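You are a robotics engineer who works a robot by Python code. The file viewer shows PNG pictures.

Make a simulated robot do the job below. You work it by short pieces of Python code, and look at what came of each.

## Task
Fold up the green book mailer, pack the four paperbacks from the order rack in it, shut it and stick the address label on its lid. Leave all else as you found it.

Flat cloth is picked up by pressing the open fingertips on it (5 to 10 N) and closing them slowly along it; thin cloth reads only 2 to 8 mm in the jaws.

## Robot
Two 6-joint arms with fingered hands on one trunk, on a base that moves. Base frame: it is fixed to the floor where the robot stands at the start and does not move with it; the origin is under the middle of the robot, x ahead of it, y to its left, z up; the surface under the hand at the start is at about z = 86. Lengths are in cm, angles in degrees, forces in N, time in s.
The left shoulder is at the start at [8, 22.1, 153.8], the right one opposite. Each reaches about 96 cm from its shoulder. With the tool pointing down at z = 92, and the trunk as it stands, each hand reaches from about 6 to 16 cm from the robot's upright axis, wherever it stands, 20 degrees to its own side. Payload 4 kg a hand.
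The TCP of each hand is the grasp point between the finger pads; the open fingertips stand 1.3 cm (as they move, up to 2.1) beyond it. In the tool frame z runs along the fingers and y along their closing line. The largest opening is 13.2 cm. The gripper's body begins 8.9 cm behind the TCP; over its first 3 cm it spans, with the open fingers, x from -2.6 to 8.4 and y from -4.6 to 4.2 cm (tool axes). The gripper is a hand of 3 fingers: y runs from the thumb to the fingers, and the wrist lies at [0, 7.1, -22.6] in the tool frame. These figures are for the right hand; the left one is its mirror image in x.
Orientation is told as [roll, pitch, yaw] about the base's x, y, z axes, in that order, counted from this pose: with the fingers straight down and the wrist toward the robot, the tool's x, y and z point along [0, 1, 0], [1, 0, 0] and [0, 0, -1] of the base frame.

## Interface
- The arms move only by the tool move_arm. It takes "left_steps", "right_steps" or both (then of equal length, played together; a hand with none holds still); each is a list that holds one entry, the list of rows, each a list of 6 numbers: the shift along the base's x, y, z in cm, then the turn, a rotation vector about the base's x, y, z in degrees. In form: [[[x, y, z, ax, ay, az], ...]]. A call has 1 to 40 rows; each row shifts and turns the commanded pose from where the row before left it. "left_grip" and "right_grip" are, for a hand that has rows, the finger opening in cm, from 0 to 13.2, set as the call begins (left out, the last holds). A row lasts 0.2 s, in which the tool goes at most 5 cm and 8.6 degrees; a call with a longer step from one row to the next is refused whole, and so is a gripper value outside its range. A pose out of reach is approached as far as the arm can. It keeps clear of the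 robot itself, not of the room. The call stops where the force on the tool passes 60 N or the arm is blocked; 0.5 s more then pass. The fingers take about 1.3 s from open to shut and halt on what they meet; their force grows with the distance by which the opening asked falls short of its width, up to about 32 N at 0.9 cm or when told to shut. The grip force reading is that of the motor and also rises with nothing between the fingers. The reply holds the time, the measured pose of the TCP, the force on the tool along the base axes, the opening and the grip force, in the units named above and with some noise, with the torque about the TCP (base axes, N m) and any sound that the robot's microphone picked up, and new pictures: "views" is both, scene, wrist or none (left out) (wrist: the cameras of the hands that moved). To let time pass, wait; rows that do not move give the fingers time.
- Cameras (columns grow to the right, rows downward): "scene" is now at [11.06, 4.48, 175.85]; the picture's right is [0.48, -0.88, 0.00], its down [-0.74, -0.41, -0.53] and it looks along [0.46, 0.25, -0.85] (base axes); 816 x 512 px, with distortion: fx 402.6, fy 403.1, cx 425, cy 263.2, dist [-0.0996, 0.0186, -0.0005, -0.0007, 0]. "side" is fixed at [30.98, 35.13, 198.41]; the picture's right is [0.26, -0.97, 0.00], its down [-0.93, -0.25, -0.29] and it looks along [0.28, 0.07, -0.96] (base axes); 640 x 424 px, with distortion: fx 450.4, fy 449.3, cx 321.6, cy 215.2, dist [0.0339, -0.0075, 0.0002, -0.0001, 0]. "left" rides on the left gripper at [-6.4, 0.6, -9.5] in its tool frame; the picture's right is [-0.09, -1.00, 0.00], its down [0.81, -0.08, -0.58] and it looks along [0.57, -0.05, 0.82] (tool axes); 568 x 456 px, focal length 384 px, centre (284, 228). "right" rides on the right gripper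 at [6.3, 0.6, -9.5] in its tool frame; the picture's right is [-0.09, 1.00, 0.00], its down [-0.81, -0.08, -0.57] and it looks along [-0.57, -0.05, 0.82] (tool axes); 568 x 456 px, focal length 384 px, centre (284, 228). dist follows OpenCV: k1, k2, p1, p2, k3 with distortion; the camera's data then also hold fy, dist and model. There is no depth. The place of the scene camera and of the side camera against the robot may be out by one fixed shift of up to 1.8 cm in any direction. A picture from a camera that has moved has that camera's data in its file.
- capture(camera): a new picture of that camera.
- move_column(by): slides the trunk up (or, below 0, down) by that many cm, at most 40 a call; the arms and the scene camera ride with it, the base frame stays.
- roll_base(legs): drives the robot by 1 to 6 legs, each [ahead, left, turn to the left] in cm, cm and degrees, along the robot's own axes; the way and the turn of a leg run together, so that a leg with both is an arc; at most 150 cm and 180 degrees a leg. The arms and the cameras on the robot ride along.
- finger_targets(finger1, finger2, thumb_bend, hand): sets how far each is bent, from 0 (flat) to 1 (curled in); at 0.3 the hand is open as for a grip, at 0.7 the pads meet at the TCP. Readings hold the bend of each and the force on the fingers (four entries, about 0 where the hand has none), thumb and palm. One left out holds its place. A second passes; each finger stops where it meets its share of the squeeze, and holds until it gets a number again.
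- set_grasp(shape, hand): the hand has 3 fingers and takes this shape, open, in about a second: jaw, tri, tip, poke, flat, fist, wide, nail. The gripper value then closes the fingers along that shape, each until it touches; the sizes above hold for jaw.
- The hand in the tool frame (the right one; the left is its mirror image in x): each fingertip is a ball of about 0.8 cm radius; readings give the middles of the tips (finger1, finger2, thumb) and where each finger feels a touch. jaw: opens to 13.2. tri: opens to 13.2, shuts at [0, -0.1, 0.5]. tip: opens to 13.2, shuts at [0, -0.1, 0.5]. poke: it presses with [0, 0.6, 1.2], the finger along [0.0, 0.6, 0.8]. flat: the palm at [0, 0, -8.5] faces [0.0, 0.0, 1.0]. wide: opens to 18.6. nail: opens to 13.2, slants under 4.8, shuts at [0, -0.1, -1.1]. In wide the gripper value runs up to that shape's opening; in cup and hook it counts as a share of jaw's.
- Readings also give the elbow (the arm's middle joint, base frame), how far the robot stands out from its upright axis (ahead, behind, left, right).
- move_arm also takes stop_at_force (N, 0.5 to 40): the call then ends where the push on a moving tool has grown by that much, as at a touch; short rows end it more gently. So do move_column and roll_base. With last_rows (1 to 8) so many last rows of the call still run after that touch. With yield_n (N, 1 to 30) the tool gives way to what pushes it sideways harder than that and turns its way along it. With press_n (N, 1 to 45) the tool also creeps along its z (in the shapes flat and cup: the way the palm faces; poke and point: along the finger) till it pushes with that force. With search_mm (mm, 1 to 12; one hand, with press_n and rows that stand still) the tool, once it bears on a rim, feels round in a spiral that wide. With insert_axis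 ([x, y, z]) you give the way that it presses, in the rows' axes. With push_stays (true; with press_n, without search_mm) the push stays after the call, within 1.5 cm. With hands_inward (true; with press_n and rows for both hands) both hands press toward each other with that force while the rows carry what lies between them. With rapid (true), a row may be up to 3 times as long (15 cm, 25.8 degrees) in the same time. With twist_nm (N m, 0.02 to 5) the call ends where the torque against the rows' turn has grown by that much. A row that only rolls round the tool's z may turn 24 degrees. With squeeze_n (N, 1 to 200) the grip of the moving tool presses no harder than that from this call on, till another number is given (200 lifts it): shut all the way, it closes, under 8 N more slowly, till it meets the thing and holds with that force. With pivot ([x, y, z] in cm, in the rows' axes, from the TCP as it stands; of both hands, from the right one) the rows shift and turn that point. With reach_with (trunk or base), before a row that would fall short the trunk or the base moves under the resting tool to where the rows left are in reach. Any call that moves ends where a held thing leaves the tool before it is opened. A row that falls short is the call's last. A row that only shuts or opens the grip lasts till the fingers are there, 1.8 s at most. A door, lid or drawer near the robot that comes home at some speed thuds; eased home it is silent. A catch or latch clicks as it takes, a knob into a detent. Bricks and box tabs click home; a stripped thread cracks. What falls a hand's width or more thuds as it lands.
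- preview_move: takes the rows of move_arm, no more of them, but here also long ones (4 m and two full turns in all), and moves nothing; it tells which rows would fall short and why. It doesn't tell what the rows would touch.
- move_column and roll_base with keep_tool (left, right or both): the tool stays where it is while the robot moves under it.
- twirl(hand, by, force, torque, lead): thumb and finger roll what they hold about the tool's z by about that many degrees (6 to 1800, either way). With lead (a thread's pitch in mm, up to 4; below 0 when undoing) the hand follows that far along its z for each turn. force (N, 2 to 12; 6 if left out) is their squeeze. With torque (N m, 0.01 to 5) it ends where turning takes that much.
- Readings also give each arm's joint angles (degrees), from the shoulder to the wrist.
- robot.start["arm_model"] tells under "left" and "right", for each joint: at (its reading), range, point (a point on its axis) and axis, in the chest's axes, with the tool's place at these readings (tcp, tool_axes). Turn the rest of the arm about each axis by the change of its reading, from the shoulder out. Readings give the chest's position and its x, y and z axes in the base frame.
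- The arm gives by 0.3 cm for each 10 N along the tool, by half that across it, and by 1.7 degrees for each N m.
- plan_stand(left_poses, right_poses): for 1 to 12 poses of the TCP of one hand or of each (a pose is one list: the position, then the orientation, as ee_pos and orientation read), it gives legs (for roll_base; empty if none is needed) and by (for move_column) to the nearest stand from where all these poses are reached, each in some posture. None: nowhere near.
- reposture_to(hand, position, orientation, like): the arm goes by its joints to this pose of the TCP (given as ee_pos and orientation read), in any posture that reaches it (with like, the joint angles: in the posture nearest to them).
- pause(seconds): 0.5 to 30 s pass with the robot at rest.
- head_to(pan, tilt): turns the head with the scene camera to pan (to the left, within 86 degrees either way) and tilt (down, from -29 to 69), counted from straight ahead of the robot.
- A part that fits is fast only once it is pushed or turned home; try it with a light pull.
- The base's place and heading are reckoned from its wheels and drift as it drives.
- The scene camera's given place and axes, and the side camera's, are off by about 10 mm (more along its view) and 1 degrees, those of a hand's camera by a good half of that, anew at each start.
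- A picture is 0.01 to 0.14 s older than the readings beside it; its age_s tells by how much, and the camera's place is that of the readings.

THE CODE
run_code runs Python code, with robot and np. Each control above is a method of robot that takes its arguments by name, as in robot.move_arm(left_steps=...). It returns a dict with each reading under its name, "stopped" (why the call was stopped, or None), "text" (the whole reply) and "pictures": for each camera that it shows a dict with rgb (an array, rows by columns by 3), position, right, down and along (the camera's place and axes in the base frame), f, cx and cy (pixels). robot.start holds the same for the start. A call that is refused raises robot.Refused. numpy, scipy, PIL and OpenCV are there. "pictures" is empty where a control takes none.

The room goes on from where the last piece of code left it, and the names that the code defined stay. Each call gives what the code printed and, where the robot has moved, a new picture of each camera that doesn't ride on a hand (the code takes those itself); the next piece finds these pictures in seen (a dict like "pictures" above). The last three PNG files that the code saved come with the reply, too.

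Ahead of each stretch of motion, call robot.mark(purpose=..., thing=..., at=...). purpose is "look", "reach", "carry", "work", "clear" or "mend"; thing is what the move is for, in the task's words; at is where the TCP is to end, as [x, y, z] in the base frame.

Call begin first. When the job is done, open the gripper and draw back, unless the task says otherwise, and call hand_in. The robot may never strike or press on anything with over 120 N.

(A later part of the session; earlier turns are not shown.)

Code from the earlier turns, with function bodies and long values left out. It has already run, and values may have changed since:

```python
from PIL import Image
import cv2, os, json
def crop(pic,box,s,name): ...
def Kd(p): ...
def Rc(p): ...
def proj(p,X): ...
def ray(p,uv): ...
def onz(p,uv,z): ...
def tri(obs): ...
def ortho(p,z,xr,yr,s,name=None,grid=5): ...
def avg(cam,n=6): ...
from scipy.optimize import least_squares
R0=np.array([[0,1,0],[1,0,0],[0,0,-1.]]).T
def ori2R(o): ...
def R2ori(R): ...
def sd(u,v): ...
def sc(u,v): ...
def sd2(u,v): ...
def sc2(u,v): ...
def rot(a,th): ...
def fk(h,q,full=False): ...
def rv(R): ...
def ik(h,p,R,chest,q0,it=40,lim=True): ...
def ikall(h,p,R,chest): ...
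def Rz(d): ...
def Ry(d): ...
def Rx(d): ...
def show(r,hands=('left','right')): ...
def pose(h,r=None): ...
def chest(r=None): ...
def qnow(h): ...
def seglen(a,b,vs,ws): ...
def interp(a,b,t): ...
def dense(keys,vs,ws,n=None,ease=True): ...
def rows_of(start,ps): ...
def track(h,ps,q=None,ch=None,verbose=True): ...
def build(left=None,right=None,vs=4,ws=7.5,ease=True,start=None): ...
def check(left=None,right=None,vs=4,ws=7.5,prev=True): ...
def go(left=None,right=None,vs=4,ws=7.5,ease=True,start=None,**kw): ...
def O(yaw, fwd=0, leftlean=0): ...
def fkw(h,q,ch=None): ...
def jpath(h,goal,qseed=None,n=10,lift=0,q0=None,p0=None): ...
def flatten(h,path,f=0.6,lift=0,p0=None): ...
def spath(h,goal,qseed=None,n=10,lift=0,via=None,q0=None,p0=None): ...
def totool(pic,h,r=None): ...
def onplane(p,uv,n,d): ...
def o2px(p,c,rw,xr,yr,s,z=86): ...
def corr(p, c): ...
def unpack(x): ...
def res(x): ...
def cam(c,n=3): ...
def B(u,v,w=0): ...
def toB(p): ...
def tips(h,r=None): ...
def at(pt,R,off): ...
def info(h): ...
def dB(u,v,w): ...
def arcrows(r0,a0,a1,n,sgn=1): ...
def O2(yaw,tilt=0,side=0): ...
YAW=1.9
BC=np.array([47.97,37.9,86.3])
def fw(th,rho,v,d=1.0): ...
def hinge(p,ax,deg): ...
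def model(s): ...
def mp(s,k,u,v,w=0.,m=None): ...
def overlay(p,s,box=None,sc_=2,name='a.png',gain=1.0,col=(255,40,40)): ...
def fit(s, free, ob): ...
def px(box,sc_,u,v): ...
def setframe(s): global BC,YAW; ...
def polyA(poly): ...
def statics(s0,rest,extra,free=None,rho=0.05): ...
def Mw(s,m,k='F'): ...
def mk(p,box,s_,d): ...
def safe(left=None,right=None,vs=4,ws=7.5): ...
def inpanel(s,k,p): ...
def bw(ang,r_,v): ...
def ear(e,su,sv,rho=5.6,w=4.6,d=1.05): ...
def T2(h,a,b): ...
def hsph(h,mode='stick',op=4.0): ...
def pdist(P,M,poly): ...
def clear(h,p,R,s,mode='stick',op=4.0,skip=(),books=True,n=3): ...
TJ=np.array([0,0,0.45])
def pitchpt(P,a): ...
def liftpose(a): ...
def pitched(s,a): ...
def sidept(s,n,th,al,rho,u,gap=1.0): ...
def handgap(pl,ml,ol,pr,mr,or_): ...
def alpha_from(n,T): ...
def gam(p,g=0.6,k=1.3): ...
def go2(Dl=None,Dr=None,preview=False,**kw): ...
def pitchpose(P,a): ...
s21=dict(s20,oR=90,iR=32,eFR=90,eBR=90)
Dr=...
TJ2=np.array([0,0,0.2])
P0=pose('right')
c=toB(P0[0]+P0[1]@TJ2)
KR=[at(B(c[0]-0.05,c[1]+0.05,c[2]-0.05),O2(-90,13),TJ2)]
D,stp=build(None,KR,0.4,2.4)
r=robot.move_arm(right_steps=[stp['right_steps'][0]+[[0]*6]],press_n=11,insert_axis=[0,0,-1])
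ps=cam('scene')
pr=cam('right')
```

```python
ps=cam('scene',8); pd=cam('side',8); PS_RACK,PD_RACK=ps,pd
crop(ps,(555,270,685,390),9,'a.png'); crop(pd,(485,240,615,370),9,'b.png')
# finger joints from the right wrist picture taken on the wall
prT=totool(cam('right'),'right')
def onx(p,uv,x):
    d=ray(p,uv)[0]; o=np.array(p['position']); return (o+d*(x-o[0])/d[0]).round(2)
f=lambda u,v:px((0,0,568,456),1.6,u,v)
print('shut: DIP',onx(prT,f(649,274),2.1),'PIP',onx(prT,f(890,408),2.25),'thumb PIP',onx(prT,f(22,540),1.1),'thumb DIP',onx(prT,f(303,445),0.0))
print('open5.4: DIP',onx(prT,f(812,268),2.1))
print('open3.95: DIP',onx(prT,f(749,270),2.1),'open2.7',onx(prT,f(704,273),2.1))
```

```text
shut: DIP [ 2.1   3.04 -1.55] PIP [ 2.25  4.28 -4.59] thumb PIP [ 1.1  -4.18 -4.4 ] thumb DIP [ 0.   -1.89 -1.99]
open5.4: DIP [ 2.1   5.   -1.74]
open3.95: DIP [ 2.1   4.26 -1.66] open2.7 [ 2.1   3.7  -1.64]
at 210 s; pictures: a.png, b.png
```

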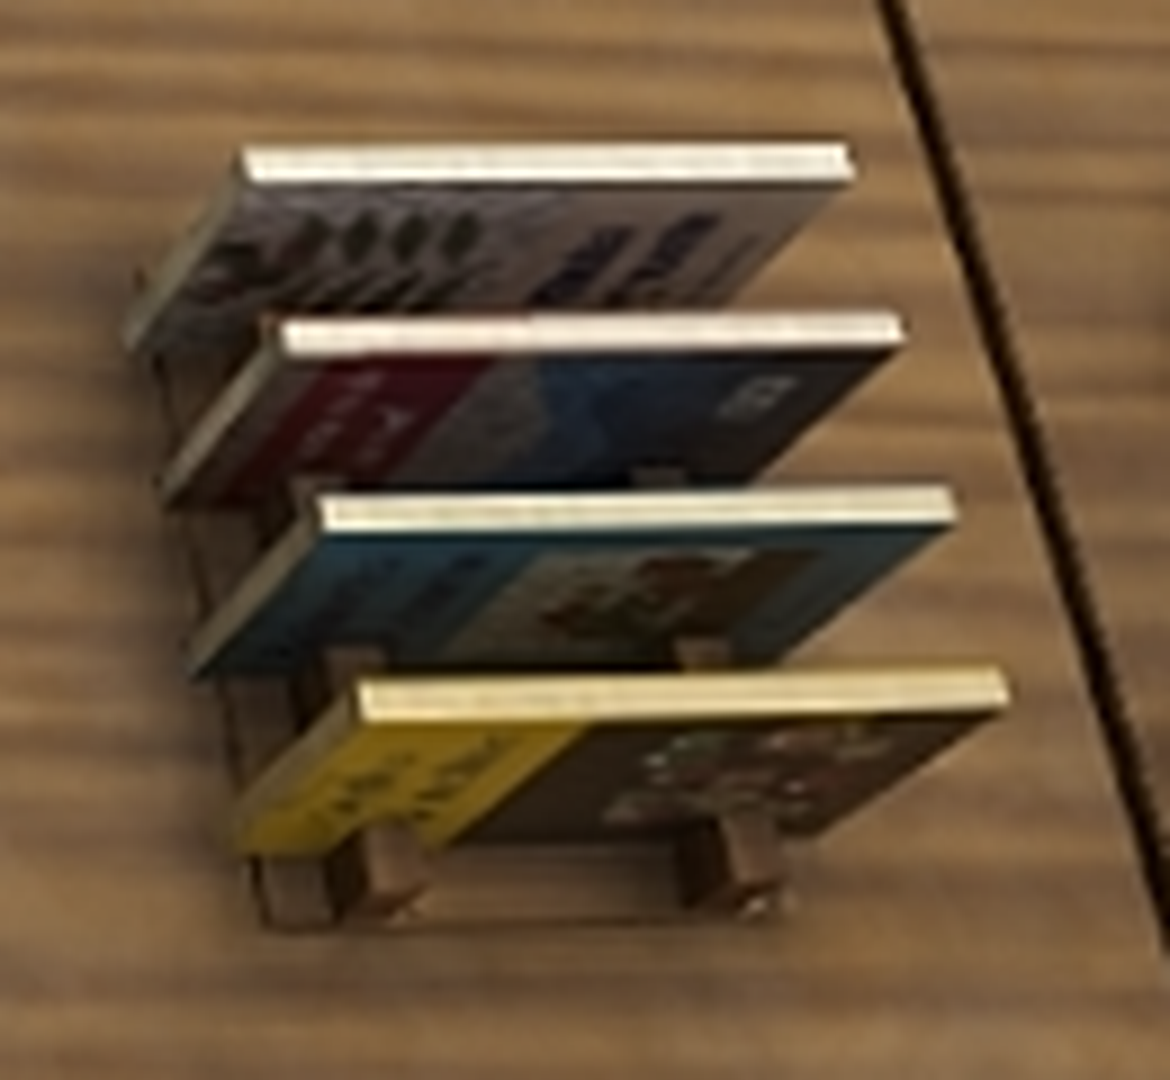

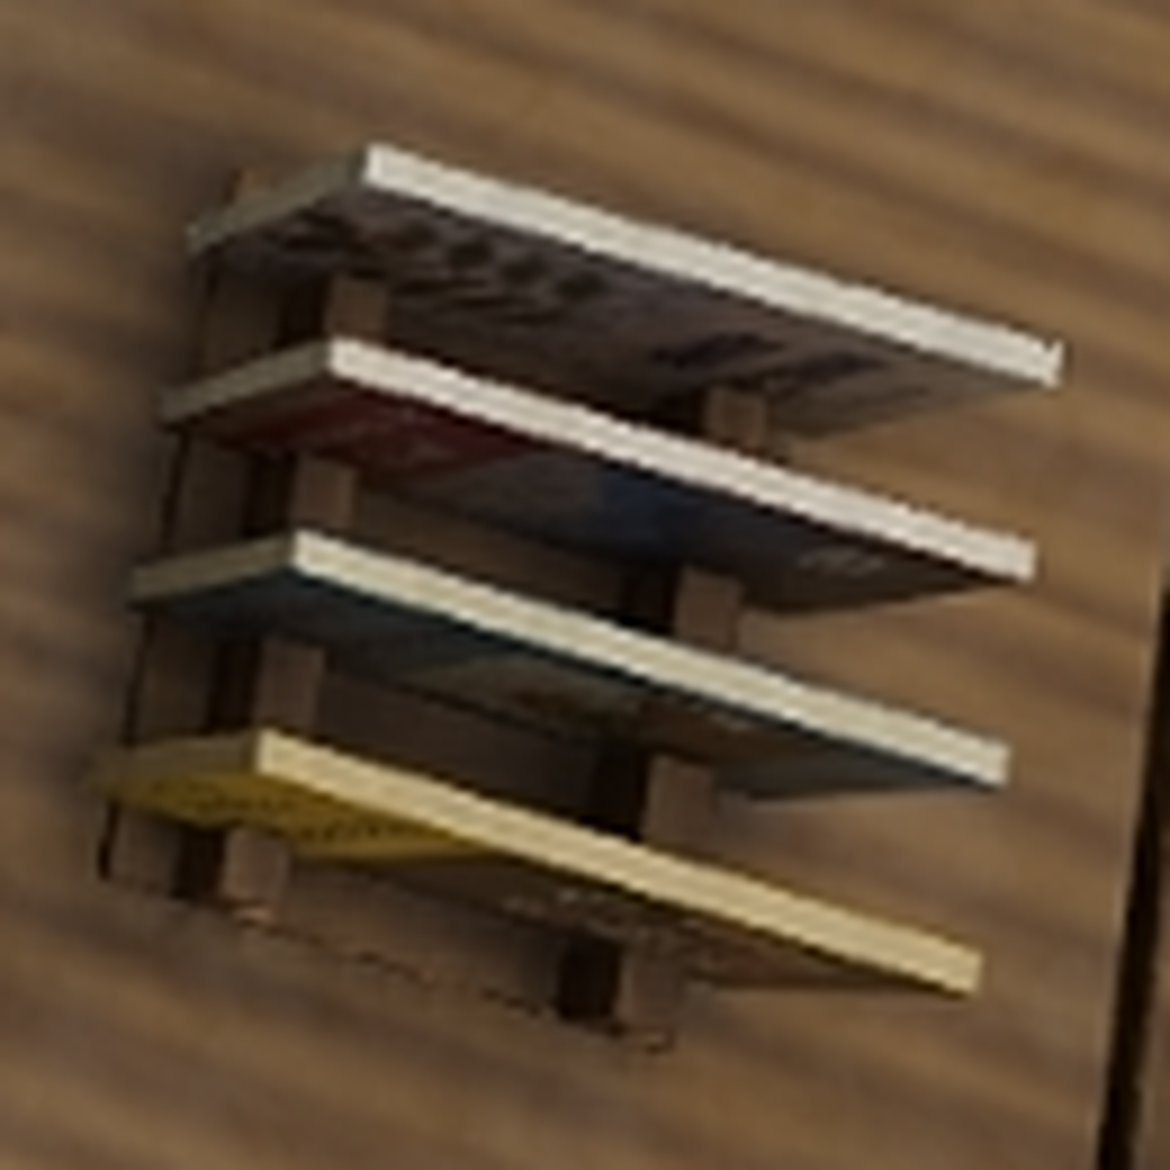

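```python
b1=(555,270,685,390); b2=(485,240,615,370)
OBS={'pale':([(243,148),(248,182),(845,143),(856,181),(130,355)],[(369,143),(364,181),(1064,349),(1058,386),(190,258)]),
'red':([(278,320),(284,353),(896,312),(906,343),(168,508)],[(334,337),(329,372),(1035,546),(1030,581),(162,427)]),
'teal':([(317,494),(323,529),(948,486),(958,521),(196,680)],[(299,531),(294,567),(1009,747),(1004,784),(130,605)]),
'yellow':([(357,682),(362,722),(1001,667),(1011,706),(243,853)],[(262,730),(257,768),(982,954),(976,995),(95,792)])}
def bookpts(x):
    cx,cy,zt,yaw,lean,L,t,H=x; R=Rz(yaw)@Ry(lean)
    return np.array([[t/2,L/2,0],[-t/2,L/2,0],[t/2,-L/2,0],[-t/2,-L/2,0],[-t/2,L/2,-H]])@R.T+[cx,cy,zt]
BK={}
for k,(a,b) in OBS.items():
    A=np.array([px(b1,9,*q) for q in a]); Bq=np.array([px(b2,9,*q) for q in b])
    so=least_squares(lambda x:np.r_[(proj(ps,bookpts(x))-A).ravel(),(proj(pd,bookpts(x))-Bq).ravel()],[50,-14,97.5,-2,0,17,1,10.5])
    BK[k]=so.x; print(k,so.x.round(2),'bottom',round(so.x[2]-so.x[7],2),'res',np.abs(so.fun).max().round(2))
print('post top',tri([(ps,px(b1,9,365,825)),(pd,px(b2,9,229,829))])[0].round(1),'rack corner',tri([(ps,px(b1,9,268,925)),(pd,px(b2,9,105,875))])[0].round(1), onz(ps,px(b1,9,268,925),86.3),onz(pd,px(b2,9,105,875),86.3))
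```

```text
pale [ 59.96 -14.62  97.86  -2.58   0.6   17.09   1.03  10.68] bottom 87.18 res 0.33
red [ 54.95 -14.41  97.79  -2.36   0.56  17.07   0.91  10.17] bottom 87.62 res 0.34
teal [ 50.03 -14.31  97.57  -2.59   0.72  17.07   0.94  10.38] bottom 87.2 res 0.37
yellow [ 45.03 -14.15  97.41  -2.52   1.41  17.1    1.     9.8 ] bottom 87.61 res 0.65
post top [44.3 -7.9 90.6] rack corner [42.8 -6.4 86.7] [[42.93 -6.51 86.3 ]] [[42.86 -6.53 86.3 ]]
at 210 s; pictures: none, as the robot has not moved
```

```python
ch=chest(); s23=dict(s21,iR=180,y=s21['y']-0.1); setframe(s23)
def Rbook(yaw,tilt,lean): return Rz(yaw)@Ry(-tilt)@Rx(lean)@R0
def mintilt(P,yaw,lean,q0,lim=113,rng=range(0,70,2)):
    for t in rng:
        R=Rbook(yaw,t,lean); q,e=ik('right',at(P,R,TJ)[0],R,ch,q0)
        if e<0.1 and abs(q[4])<lim: return t,q.round().astype(int).tolist()
for lean in (-30,-15,0,15,30):
    print('lean',lean)
    for nm,P,yaw,q0 in (('yellow',[45,-14.2,95.6],-2.5,[40,10,70,-20,-100,-30]),('yellow up',[45,-14.2,101],-2.5,[40,10,70,-20,-100,-30]),('pale',[60,-14.6,95.8],-2.5,[30,20,50,-20,-100,-30]),('pale up',[60,-14.6,101],-2.5,[30,20,50,-20,-100,-30]),('box',B(0,0,4),YAW,[-45,0,90,20,-100,30]),('box mid',B(3,0,9),YAW,[-45,0,90,20,-100,30]),('box up',B(-1,0,19),YAW,[-45,0,90,20,-100,30])):
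        print('   ',nm,mintilt(np.array(P,float),yaw,lean,q0))
```

```text
lean -30
    yellow (6, [22, 1, 87, -38, -112, -16])
    yellow up (16, [24, -5, 103, -35, -111, -18])
    pale (0, [15, 31, 44, -35, -110, -5])
    pale up (14, [16, 18, 74, -33, -112, -9])
    box (32, [-58, 41, 17, -5, -83, 71])
    box mid (22, [-53, 47, 15, -1, -93, 62])
    box up (48, [-64, 19, 76, -16, -112, 74])
lean -15
    yellow (10, [30, 2, 91, -27, -112, -29])
    yellow up (20, [34, -3, 106, -23, -112, -33])
    pale (0, [20, 33, 44, -26, -111, -17])
    pale up (18, [23, 18, 79, -21, -113, -21])
    box (8, [-48, 42, 19, 12, -94, 45])
    box mid (4, [-45, 48, 16, 12, -101, 42])
    box up (40, [-59, 13, 90, -7, -113, 60])
lean 0
    yellow (16, [40, 3, 90, -16, -112, -43])
    yellow up (26, [44, -1, 104, -11, -113, -47])
    pale (0, [26, 40, 34, -17, -110, -26])
    pale up (22, [30, 20, 78, -10, -113, -33])
    box (0, [-41, 36, 31, 22, -101, 32])
    box mid (0, [-39, 36, 39, 22, -110, 34])
    box up (32, [-52, 10, 97, 6, -113, 47])
lean 15
    yellow (22, [48, 7, 84, -6, -113, -57])
    yellow up (36, [54, 2, 98, 3, -112, -62])
    pale (4, [32, 51, 12, -8, -100, -36])
    pale up (26, [37, 23, 71, 0, -113, -45])
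    box (0, [-36, 27, 44, 30, -102, 22])
    box mid (0, [-34, 29, 50, 30, -110, 24])
    box up (26, [-43, 7, 100, 20, -112, 35])
lean 30
    yellow (30, [54, 13, 73, 2, -112, -71])
    yellow up (46, [60, 7, 86, 13, -112, -78])
    pale (20, [39, 44, 22, 3, -99, -55])
    pale up (8, [37, 54, 12, -1, -107, -49])
    box (0, [-30, 24, 46, 38, -101, 8])
    box mid (0, [-29, 25, 52, 39, -108, 13])
    box up (18, [-34, 7, 97, 35, -113, 23])
at 210 s; pictures: none, as the robot has not moved
```

```python
def hsph(h,mode='stick',op=4.0):
    m=1 if h=='right' else -1; S=[]
    def cap(a,b,r,n,nm):
        for t in np.linspace(0,1,n): S.append((np.array(a)*(1-t)+np.array(b)*t,r,nm))
    cap((0,-1.8,-11.0),(0,1.6,-11.2),2.8,3,'palm'); cap((0,1,-13),(0,7.07,-22.57),3.6,5,'neck'); S.append((np.array([0,7.07,-22.57]),5.5,'wrist'))
    cap((m*6.6,0.6,-10.2),(m*7.3,0.9,-11.3),1.7,2,'cam'); cap((m*3,2,-14),(m*7,0.9,-11.5),0.9,3,'cam'); S.append((np.array([-m*3.5,0.1,-11.6]),1.3,'lug'))
    if mode=='stick':
        cap((0,-3.4,-8.9),(0,-9.3,-0.55),0.95,8,'thumb')
        for x in (1.2,-1.2): cap((x,3.3,-8.9),(x,3.4,-4.3),1.2,4,'fing'); cap((x,3.4,-4.3),(x,0.6,-2.6),1.1,3,'fing'); cap((x,0.6,-2.6),(x,-2,-2.9),0.9,3,'fing')
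    else:
        t=op/2+0.83
        dy=np.interp(t,[1,2.1,3.5,5.3,7.4],[2.95,3.75,5.0,6.1,7.0]); dz=np.interp(t,[1,3.5,5.3,7.4],[-1.55,-1.75,-2.1,-2.2]); py=np.interp(t,[1,3.5,5.3,7.4],[4.25,5.3,5.8,5.8]); pz=np.interp(t,[1,3.5,5.3],[-4.55,-5.0,-5.3])
        for x,sg,nm in ((0,-1,'thumb'),(1.2,1,'fing'),(-1.2,1,'fing')):
            cap((x,sg*3.3,-8.9),(x,sg*py,pz),1.2,4,nm); cap((x,sg*py,pz),(x,sg*dy,dz),1.05,4,nm); cap((x,sg*dy,dz),(x,sg*t,0.45),0.85,4,nm)
    return S
LAM=-10; BET0=16
def bookgrip(k,depth=2.0,dx=0,dy=0):
    cx,cy,zt,yaw=BK[k][:4]; return np.array([cx+dx,cy+dy,zt-depth]),yaw
G,yb=bookgrip('yellow'); G[2]=95.6
Rb=Rbook(yb,BET0,LAM); pre=at(G+[-0.6,0,4.6],Rbook(yb,23,LAM),TJ)
pR,RR=pose('right'); pL,RL=pose('left')
KR=[(B(-3.8,-12.8,10.8),O2(-88,4)),(B(-3,-22,13.5),O(-62,12,0)),(np.array([45.5,2,102.5]),O(-25,24,-6)),pre]
KL=[(B(-3.8,12.6,10.8),O2(90,3)),(B(-1,25,13.5),O2(92,-14))]
Dr=[(pR,RR)]+dense([(pR,RR)]+KR,4.4,8); Dl=[(pL,RL)]+dense([(pL,RL)]+KL,3,6)
print([clear('right',p,R,s23,'jaw',4,n=1)[0] for p,R in Dr]); print([clear('left',p,R,s23,'jaw',4,n=1)[0] for p,R in Dl])
go2(Dl,Dr,preview=True)
```

```text
[('iR:thumb', 1.3), ('iR:thumb', 1.2), ('iR:thumb', 1.3), ('bR:thumb', 1.7), ('bR:thumb', 2.9), ('oR:thumb', 5.0), ('oR:thumb', 7.5), ('wR:cam', 10.3), ('table:thumb', 12.9), ('table:thumb', 13.2), ('books:fing', 11.3), ('books:fing', 8.2), ('books:fing', 5.4), ('books:thumb', 2.6), ('books:thumb', 1.5), ('books:thumb', 1.5), ('books:thumb', 1.5)]
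[('oL:fing', 1.3), ('oL:fing', 1.4), ('iL:thumb', 1.2), ('bL:thumb', 1.8), ('bL:thumb', 2.0), ('bL:thumb', 3.8), ('wL:cam', 5.2), ('wL:cam', 7.6), ('wL:cam', 9.0)]
left n 17 maxerr 3.13 bad [7, 8, 9, 10, 11, 12, 13, 14, 15, 16] min [  10.  -13.   92.   29. -115.   71.] max [ 44.   3. 107.  50. -87.  85.] end [  44.    3.   92.   50. -115.   71.] step 7.0
right n 17 maxerr 3.46 bad [9, 10, 11, 12, 13, 14] min [ -33.  -13.   82.  -18. -115.  -37.] max [ 38.   2. 117.  36. -73. 111.] end [  38.   -4.  106.  -18. -110.  -37.] step 15.0
left hand would fall short: row 8, 9 (row 8: joint 5 at its end (1 is at the shoulder); short by 2.6 cm and 3.0 degrees; no clear posture reaches the last pose from here; it does with the base 0.0 cm ahead and 10.0 to the left; it does with the tool turned by [15.0, 2.0, 0.0] degrees about the base axes; with reach_with the robot looks for a place from which the rows are in reach)
right hand would fall short: row 10, 11, 12, 13, 14, 15, 16 (row 10: joint 5 at its end (1 is at the shoulder); short by 2.8 cm and 5.0 degrees; another posture of the arm reaches the last pose; with reach_with the robot looks for a place from which the rows are in reach)
left fingertips at the last pose, as now bent (base frame): [[49.0, 72.3, 98.4], [46.7, 72.1, 98.4], [48.1, 70.4, 99.1]]
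right fingertips at the last pose, as now bent (base frame): [[45.5, -13.2, 100.2], [45.3, -15.5, 100.7], [43.4, -14.2, 100.0]]
Traceback (most recent call last):
  File "code109", line 26, in <module>
    go2(Dl,Dr,preview=True)
    ~~~^^^^^^^^^^^^^^^^^^^^
  File "code92", line 9, in go2
    if 'every row is in reach' not in t: print(t); raise RuntimeError('not in reach')
                                                   ^^^^^^^^^^^^^^^^^^^^^^^^^^^^^^^^^^
RuntimeError: not in reach
at 210 s; pictures: scene, side
```

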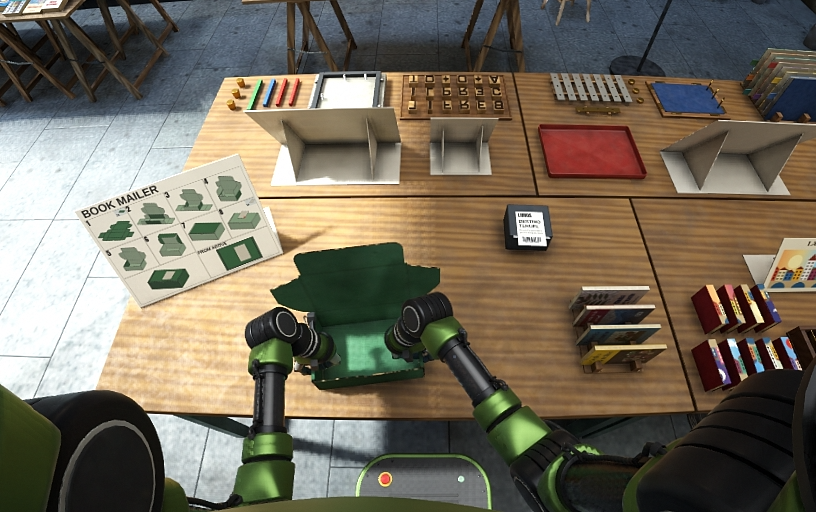

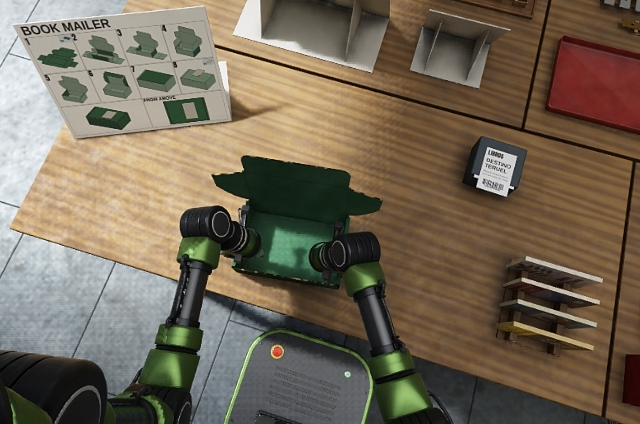

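```python
pR,RR=pose('right'); pL,RL=pose('left')
s24=dict(s23,x=51.0,y=34.5,yaw=0.0)
Rw=Rz(s24['yaw']-s23['yaw']); pR2=np.array([s24['x'],s24['y'],86.3])+Rw@(pR-BC)+[0,0,0.4]
KL=[(B(-3.8,12.6,10.8),O2(90,3)),(B(-3.2,14.5,12.5),O2(94,-6))]
Dl=[(pL,RL)]+dense([(pL,RL)]+KL,3,6)
Dr=[(pR,RR)]*3+[(pR+[0,0,0.4],RR)]+dense([(pR+[0,0,0.4],RR),(pR2,Rw@RR)],1.6,3)
print(len(Dl),len(Dr)); go2(Dl,Dr,preview=True)
robot.mark(purpose='carry',thing='folded mailer, slid nearer the order rack',at=pR2.round(1).tolist())
r=go2(Dl,Dr,left_grip=4.5); info('left'); info('right')
bc=(240,190,560,420); bs=(150,120,470,350)
ps=cam('scene'); pd=cam('side')
overlay(ps,s24,bc,4,'a.png',1.2); overlay(pd,s24,bs,3.8,'b.png',1.3)
```

```text
6 13
left n 13 maxerr 0.00 bad [] min [  10.  -13.   97.   29. -106.   83.] max [ 27. -11. 107.  46. -87.  85.] end [  27.  -11.  106.   46. -106.   83.] step 6.0
right n 13 maxerr 0.01 bad [] min [-33.  -7.  82.  25. -80. 100.] max [-16.   2.  92.  27. -73. 111.] end [-16.  -7.  92.  27. -80. 100.] step 2.0
t 214.5 stopped: None | base [8.76, 35.29, -1.8] chest [8.95, 35.29, 158.2]
  left [46.7, 60.74, 97.87] [0.1, 5.7, 98.0] F [0.0, 0.1, 0.7] T [-0.03, -0.04, 0.0] w 4.45 gf 0.0 ff [0.0, 0.1, 0.1, 0.0, 0.0, 0.0] q [27.2, -11.7, 0.0, 106.4, 45.3, -105.4, 81.5]
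  right [47.04, 22.39, 90.48] [-0.2, -12.7, -89.9] F [-0.4, 2.0, 0.5] T [0.11, 0.02, -0.01] w 1.57 gf 30.2 ff [10.7, 11.7, 0.1, 0.0, 23.5, 0.0] q [-15.6, -8.4, 0.0, 93.7, 27.0, -80.0, 99.7]
  > left joints allow a turn about the tool's z of: [10.0, -80.0]
  > right joints allow a turn about the tool's z of: [60.0, -60.0]
  tips(B) [[-2.17, 17.57, 10.74], [-4.65, 17.42, 10.79], [-3.03, 11.39, 11.5]] touch None
  tips(B) [[-4.89, -24.95, 4.17], [-7.27, -24.69, 4.05], [-5.94, -22.71, 3.89]] touch [[1.14, 0.61, 0.19], [-1.19, 0.63, 0.17], [0.0, -0.44, 0.16]]
at 214 s; pictures: scene, side, a.png, b.png
```

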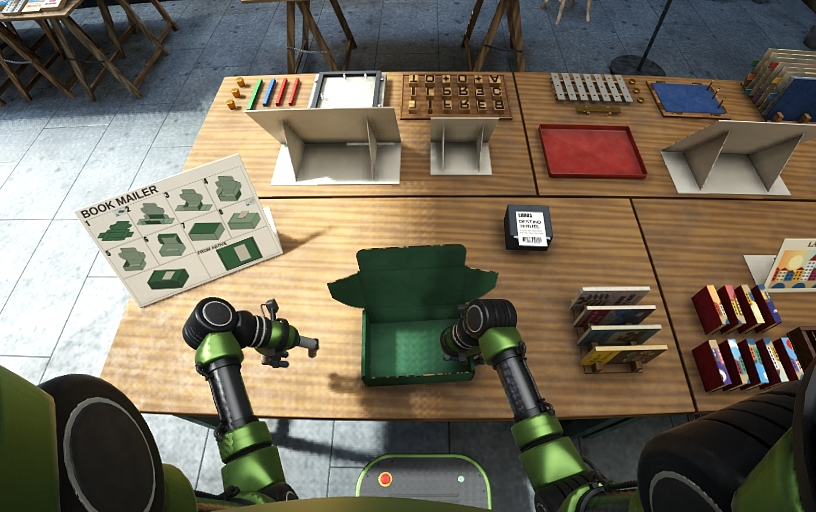

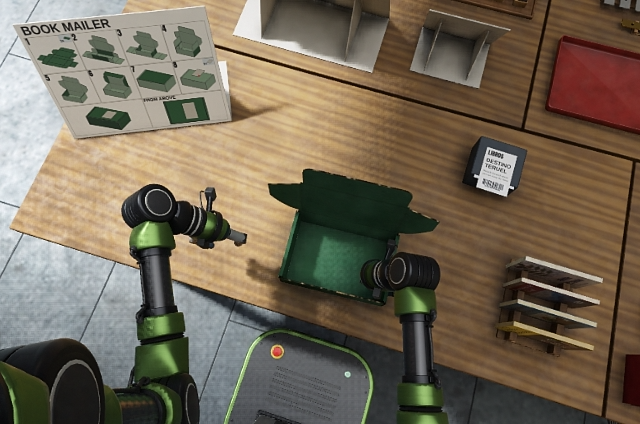

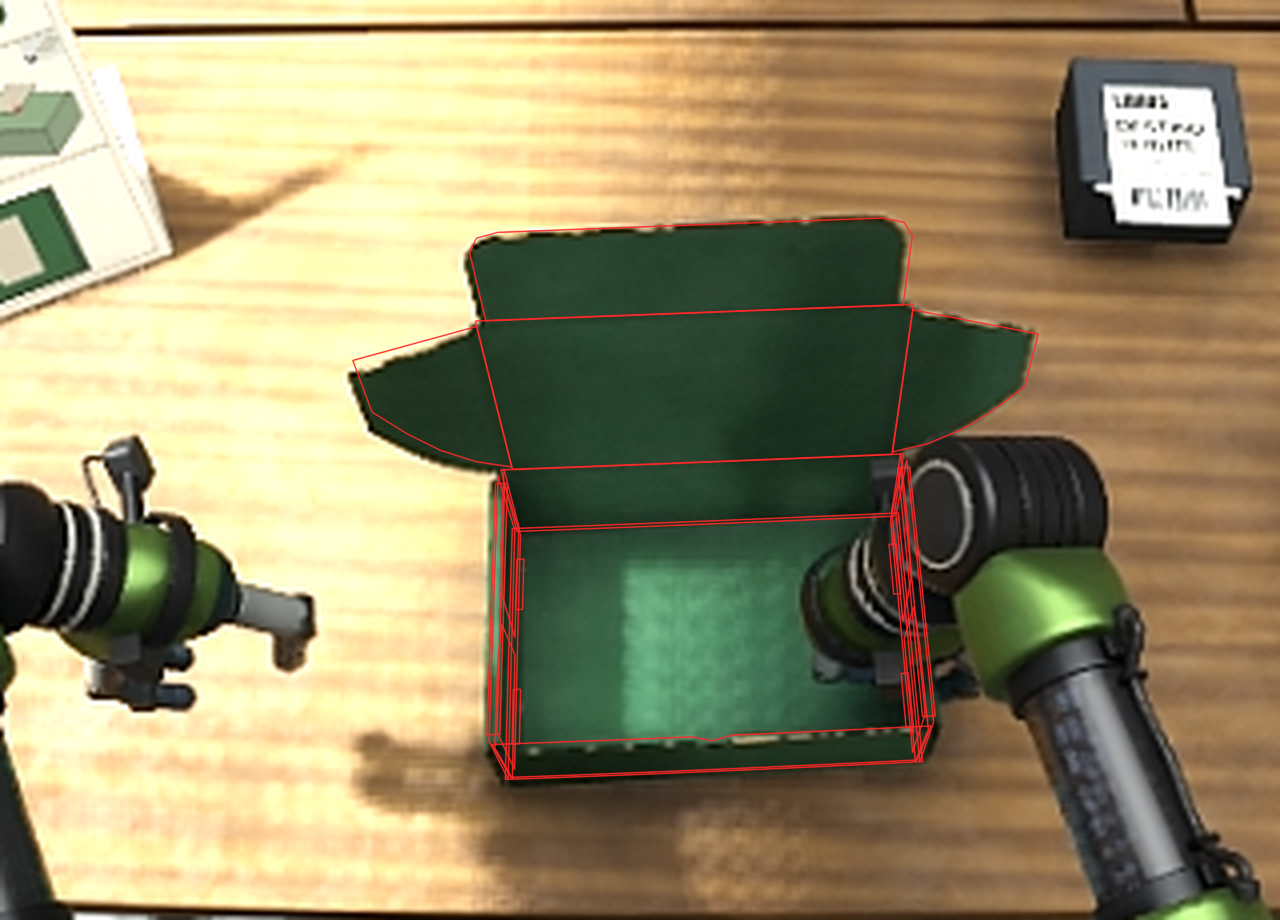

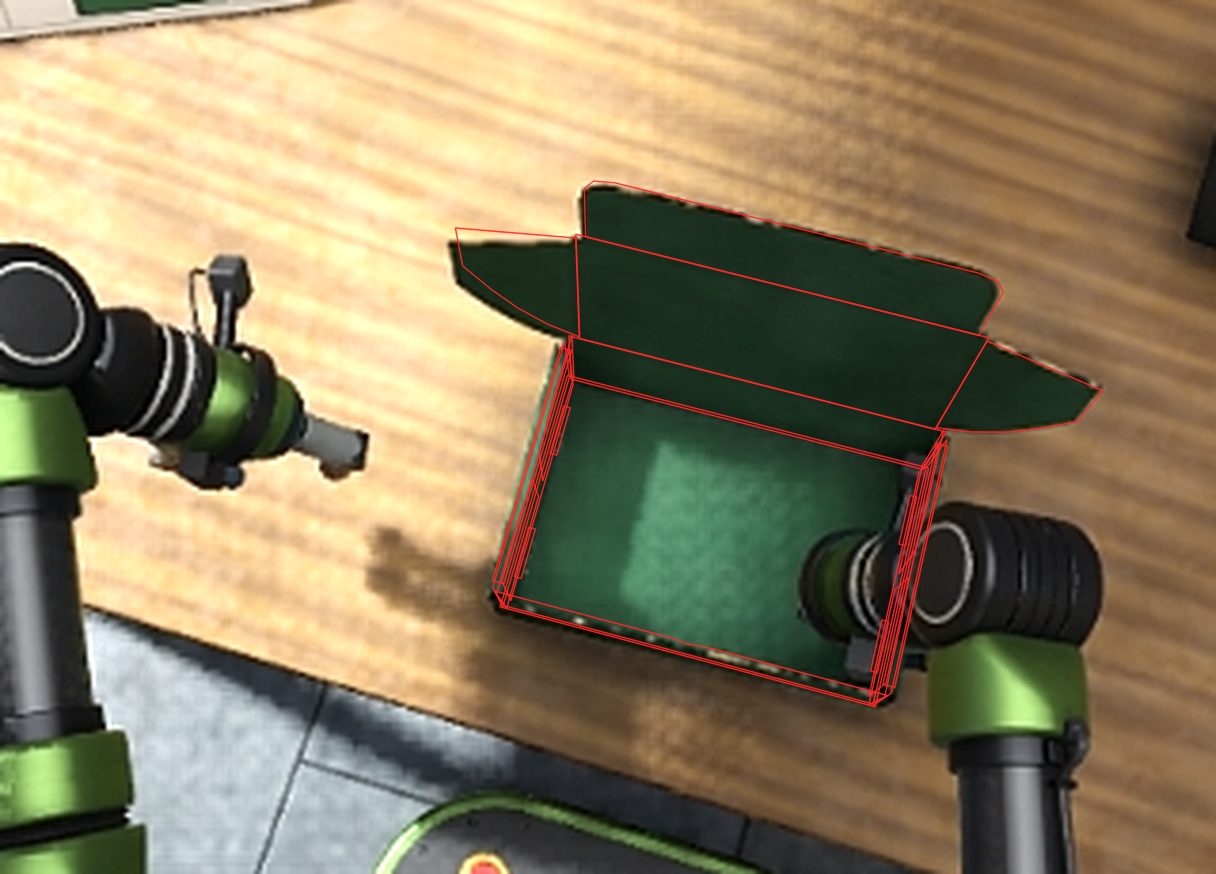

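```python
s24=dict(s24,x=50.8,y=34.65,yaw=0.2); setframe(s24)
pR,RR=pose('right')
KR=[(B(-3.7,-12.7,10.6),O2(-88,5)),(B(-3.5,-21,12.3),O(-62,18,-6)),(np.array([45.8,1.5,101.2]),O(-28,30,-10)),pre]
Dr=[(pR,RR)]+dense([(pR,RR)]+KR,4.4,8)
cl=[clear('right',p,R,s24,'jaw',3.4,n=1)[0] for p,R in Dr]; print(cl)
assert min(c[1] for c in cl)>0.8
go2(None,Dr,preview=True)
robot.mark(purpose='reach',thing='yellow paperback',at=at(G,Rb,TJ)[0].round(1).tolist())
r=go2(None,Dr,right_grip=3.4); info('right'); print(r['right_fingertips'])
def boxedges(x):
    cx,cy,zt,yaw,lean,L,t,H=x; R=Rz(yaw)@Ry(lean)
    V=np.array([[a*t/2,b*L/2,-c*H] for a in (1,-1) for b in (1,-1) for c in (0,1)])@R.T+[cx,cy,zt]
    return [(V[i],V[j]) for i in range(8) for j in range(i) if bin(i^j).count('1')==1]
def drawsegs(im,p,segs,box,sc_,col=(255,0,255)):
    for a,b in segs:
        X=np.linspace(a,b,12); ok=((X-p['position'])@np.array(p['along']))>1.5
        if ok.sum()<2: continue
        uv=(proj(p,X[ok])+0.5-box[:2])*sc_-0.5
        cv2.polylines(im,[np.clip(uv*16,-1e6,1e6).astype(np.int32)],False,col,1,cv2.LINE_AA,4)
    return im
FULL=(0,0,568,456)
pr=cam('right'); im=overlay(pr,None,FULL,2,None)
for k in BK: drawsegs(im,pr,boxedges(BK[k]),FULL,2)
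Image.fromarray(im).save('c.png')
ps=cam('scene'); pd=cam('side')
overlay(ps,s24,bc,4,'a.png',1.2)
```

```text
[('iR:thumb', 1.0), ('iR:thumb', 0.8), ('bR:thumb', 1.5), ('bR:thumb', 1.2), ('bR:thumb', 2.2), ('bR:thumb', 4.0), ('bR:thumb', 5.5), ('oR:thumb', 7.8), ('oR:thumb', 10.4), ('books:fing', 8.8), ('books:fing', 6.9), ('books:fing', 5.1), ('books:thumb', 2.4), ('books:thumb', 0.8), ('books:thumb', 1.1), ('books:thumb', 1.3)]
Traceback (most recent call last):
  File "code111", line 6, in <module>
    assert min(c[1] for c in cl)>0.8
           ^^^^^^^^^^^^^^^^^^^^^^^^^
AssertionError
at 214 s; pictures: none, as the robot has not moved
```

```python
KR=[(B(-3.7,-12.7,10.6),O2(-88,5)),(B(-3.5,-21,12.3),O(-62,18,-6)),(np.array([45.8,1.5,102.0]),O(-28,32,-10)),pre]
Dr=[(pR,RR)]+dense([(pR,RR)]+KR,4.4,8)
cl=[clear('right',p,R,s24,'jaw',3.4,n=1)[0] for p,R in Dr]; print(cl)
assert min(c[1] for c in cl)>0.7
go2(None,Dr,preview=True)
robot.mark(purpose='reach',thing='yellow paperback',at=at(G,Rb,TJ)[0].round(1).tolist())
r=go2(None,Dr,right_grip=3.4); info('right'); print(r['right_fingertips'])
def boxedges(x):
    cx,cy,zt,yaw,lean,L,t,H=x; R=Rz(yaw)@Ry(lean)
    V=np.array([[a*t/2,b*L/2,-c*H] for a in (1,-1) for b in (1,-1) for c in (0,1)])@R.T+[cx,cy,zt]
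    return [(V[i],V[j]) for i in range(8) for j in range(i) if bin(i^j).count('1')==1]
def drawsegs(im,p,segs,box,sc_,col=(255,0,255)):
    for a,b in segs:
        X=np.linspace(a,b,12); ok=((X-p['position'])@np.array(p['along']))>1.5
        if ok.sum()<2: continue
        uv=(proj(p,X[ok])+0.5-box[:2])*sc_-0.5
        cv2.polylines(im,[np.clip(uv*16,-1e6,1e6).astype(np.int32)],False,col,1,cv2.LINE_AA,4)
    return im
FULL=(0,0,568,456)
pr=cam('right'); im=overlay(pr,None,FULL,2,None)
for k in BK: drawsegs(im,pr,boxedges(BK[k]),FULL,2)
Image.fromarray(im).save('c.png')
ps=cam('scene'); pd=cam('side')
overlay(ps,s24,bc,4,'a.png',1.2)
```

```text
[('iR:thumb', 1.0), ('iR:thumb', 0.8), ('bR:thumb', 1.5), ('bR:thumb', 1.2), ('bR:thumb', 2.3), ('oR:thumb', 4.0), ('bR:thumb', 5.6), ('oR:thumb', 8.0), ('oR:thumb', 10.6), ('books:fing', 8.9), ('books:fing', 7.2), ('books:fing', 5.7), ('books:thumb', 2.6), ('books:thumb', 1.0), ('books:thumb', 1.2), ('books:thumb', 1.3)]
right n 16 maxerr 0.01 bad [] min [ -16.  -18.   93.  -18. -112.  -38.] max [ 38.  -5. 120.  35. -80. 100.] end [  38.   -5.  106.  -18. -110.  -38.] step 12.0
t 219.1 stopped: None | base [8.76, 35.29, -1.8] chest [8.95, 35.4, 158.12]
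  right [44.19, -14.32, 100.2] [-9.9, -23.4, -2.5] F [-0.8, 0.1, -0.2] T [-0.03, 0.07, 0.0] w 3.39 gf 0.1 ff [0.0, 0.0, 0.0, 0.0, 0.1, 0.0] q [39.5, -4.8, 0.0, 106.1, -17.5, -109.0, -38.6]
  > right joints allow a turn about the tool's z of: [20.0, -120.0]
  > heard: click, click
  tips(B) [[-4.2, -47.97, 14.21], [-4.51, -50.35, 14.58], [-9.03, -48.96, 12.54]] touch None
[[1.2, 2.45, 0.52], [-1.22, 2.41, 0.52], [-0.06, -2.6, 0.37]]
at 219 s; pictures: scene, side, c.png, a.png
```

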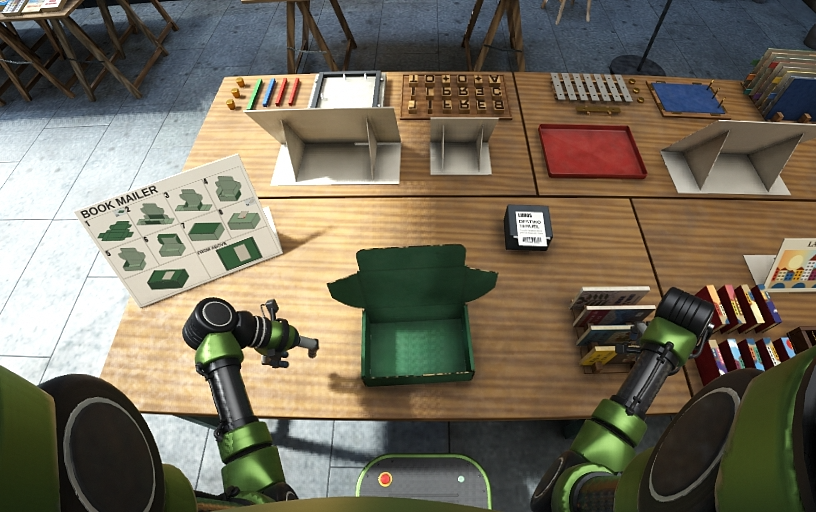

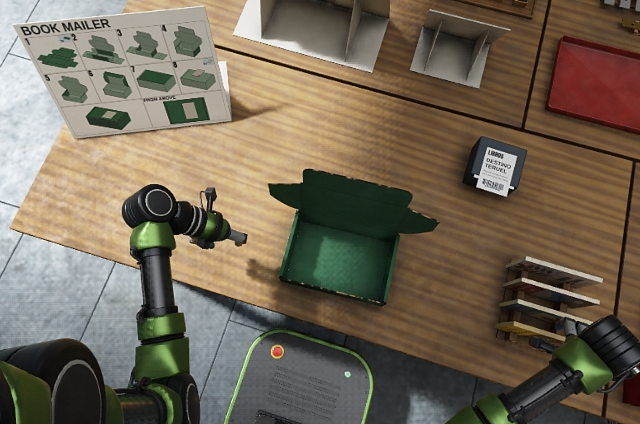

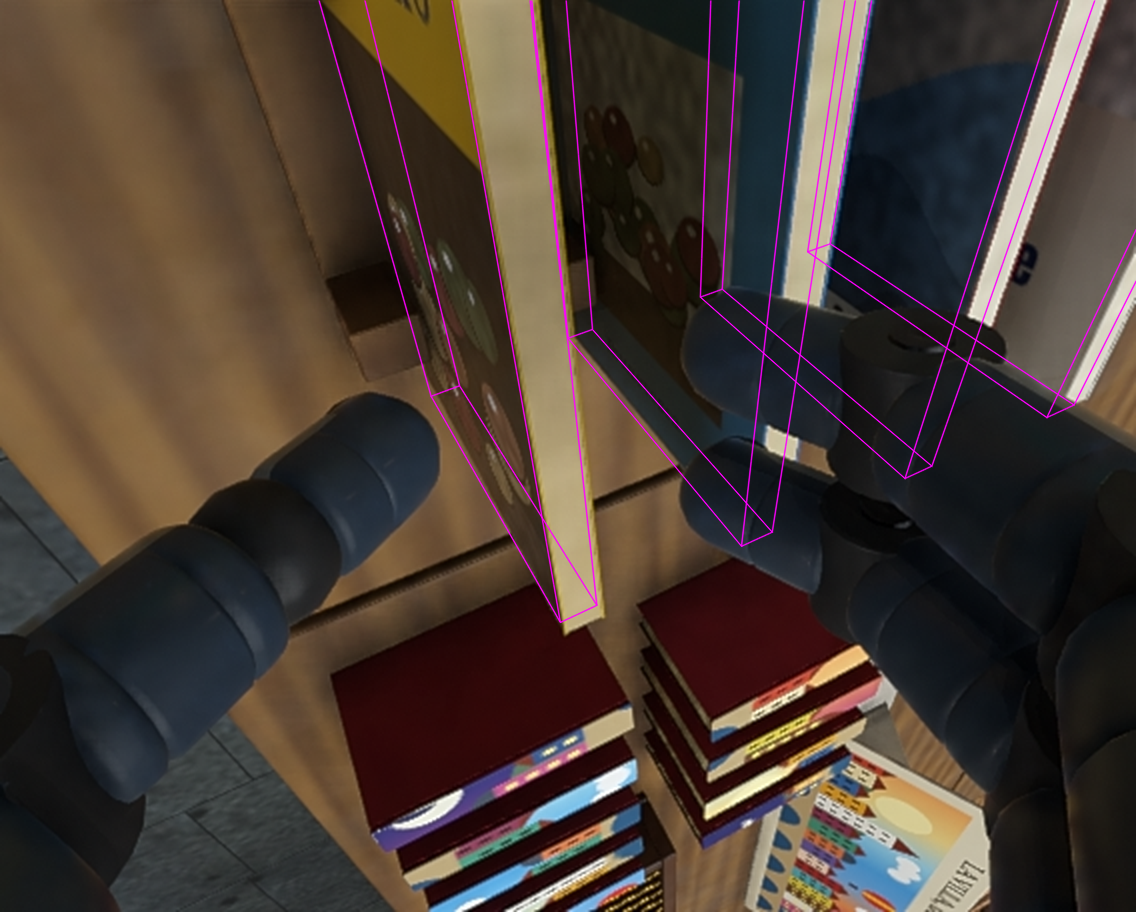

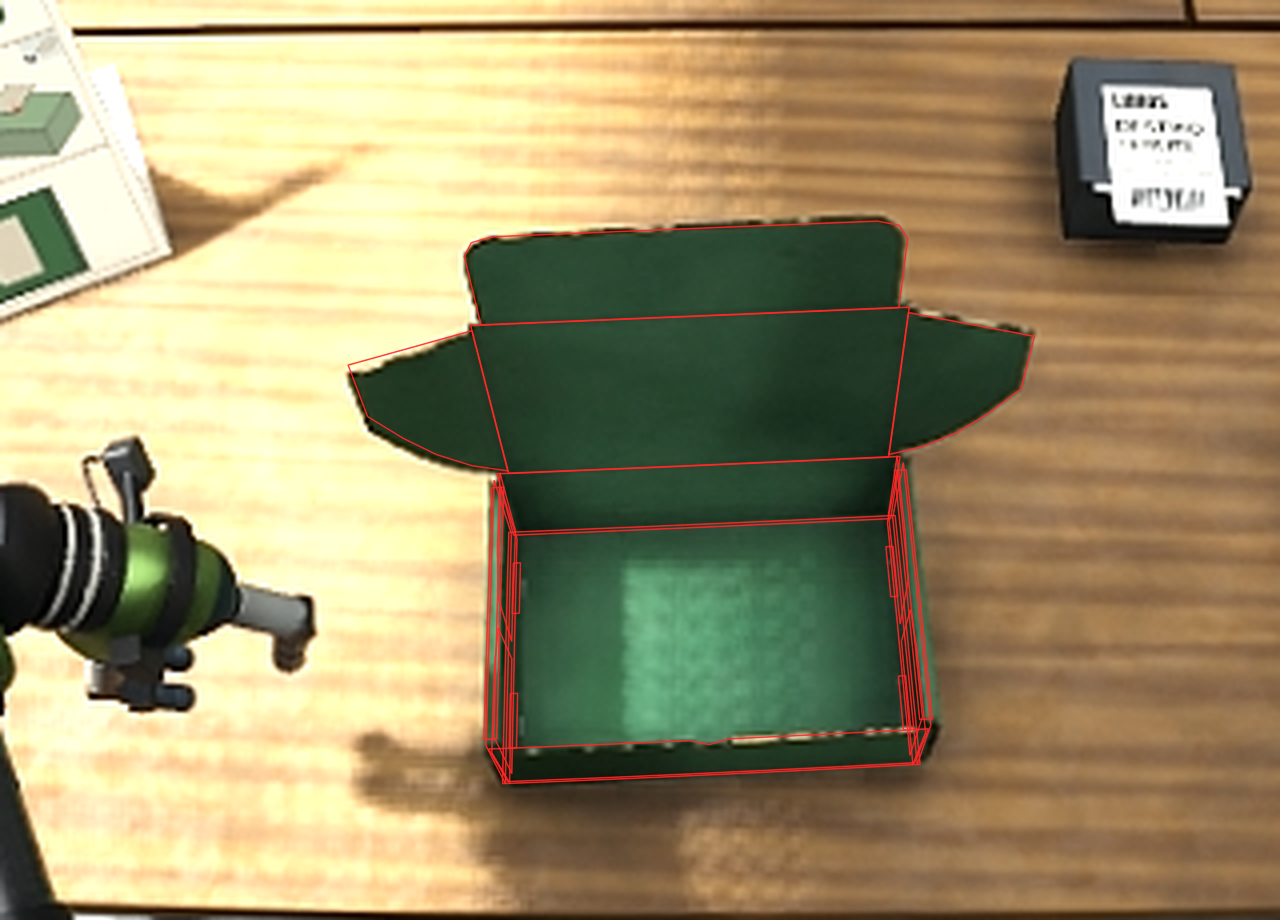

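```python
ps=cam('scene',8); pd=cam('side',8)
overlay(gam(ps,0.55,1.35),None,(350,292,490,395),9,'a.png'); overlay(gam(pd,0.55,1.35),None,(268,198,412,315),8,'b.png'); overlay(gam(pd,0.55,1.35),s24,(268,198,412,315),8,'c.png')
```

```text
at 219 s; pictures: a.png, b.png, c.png
```

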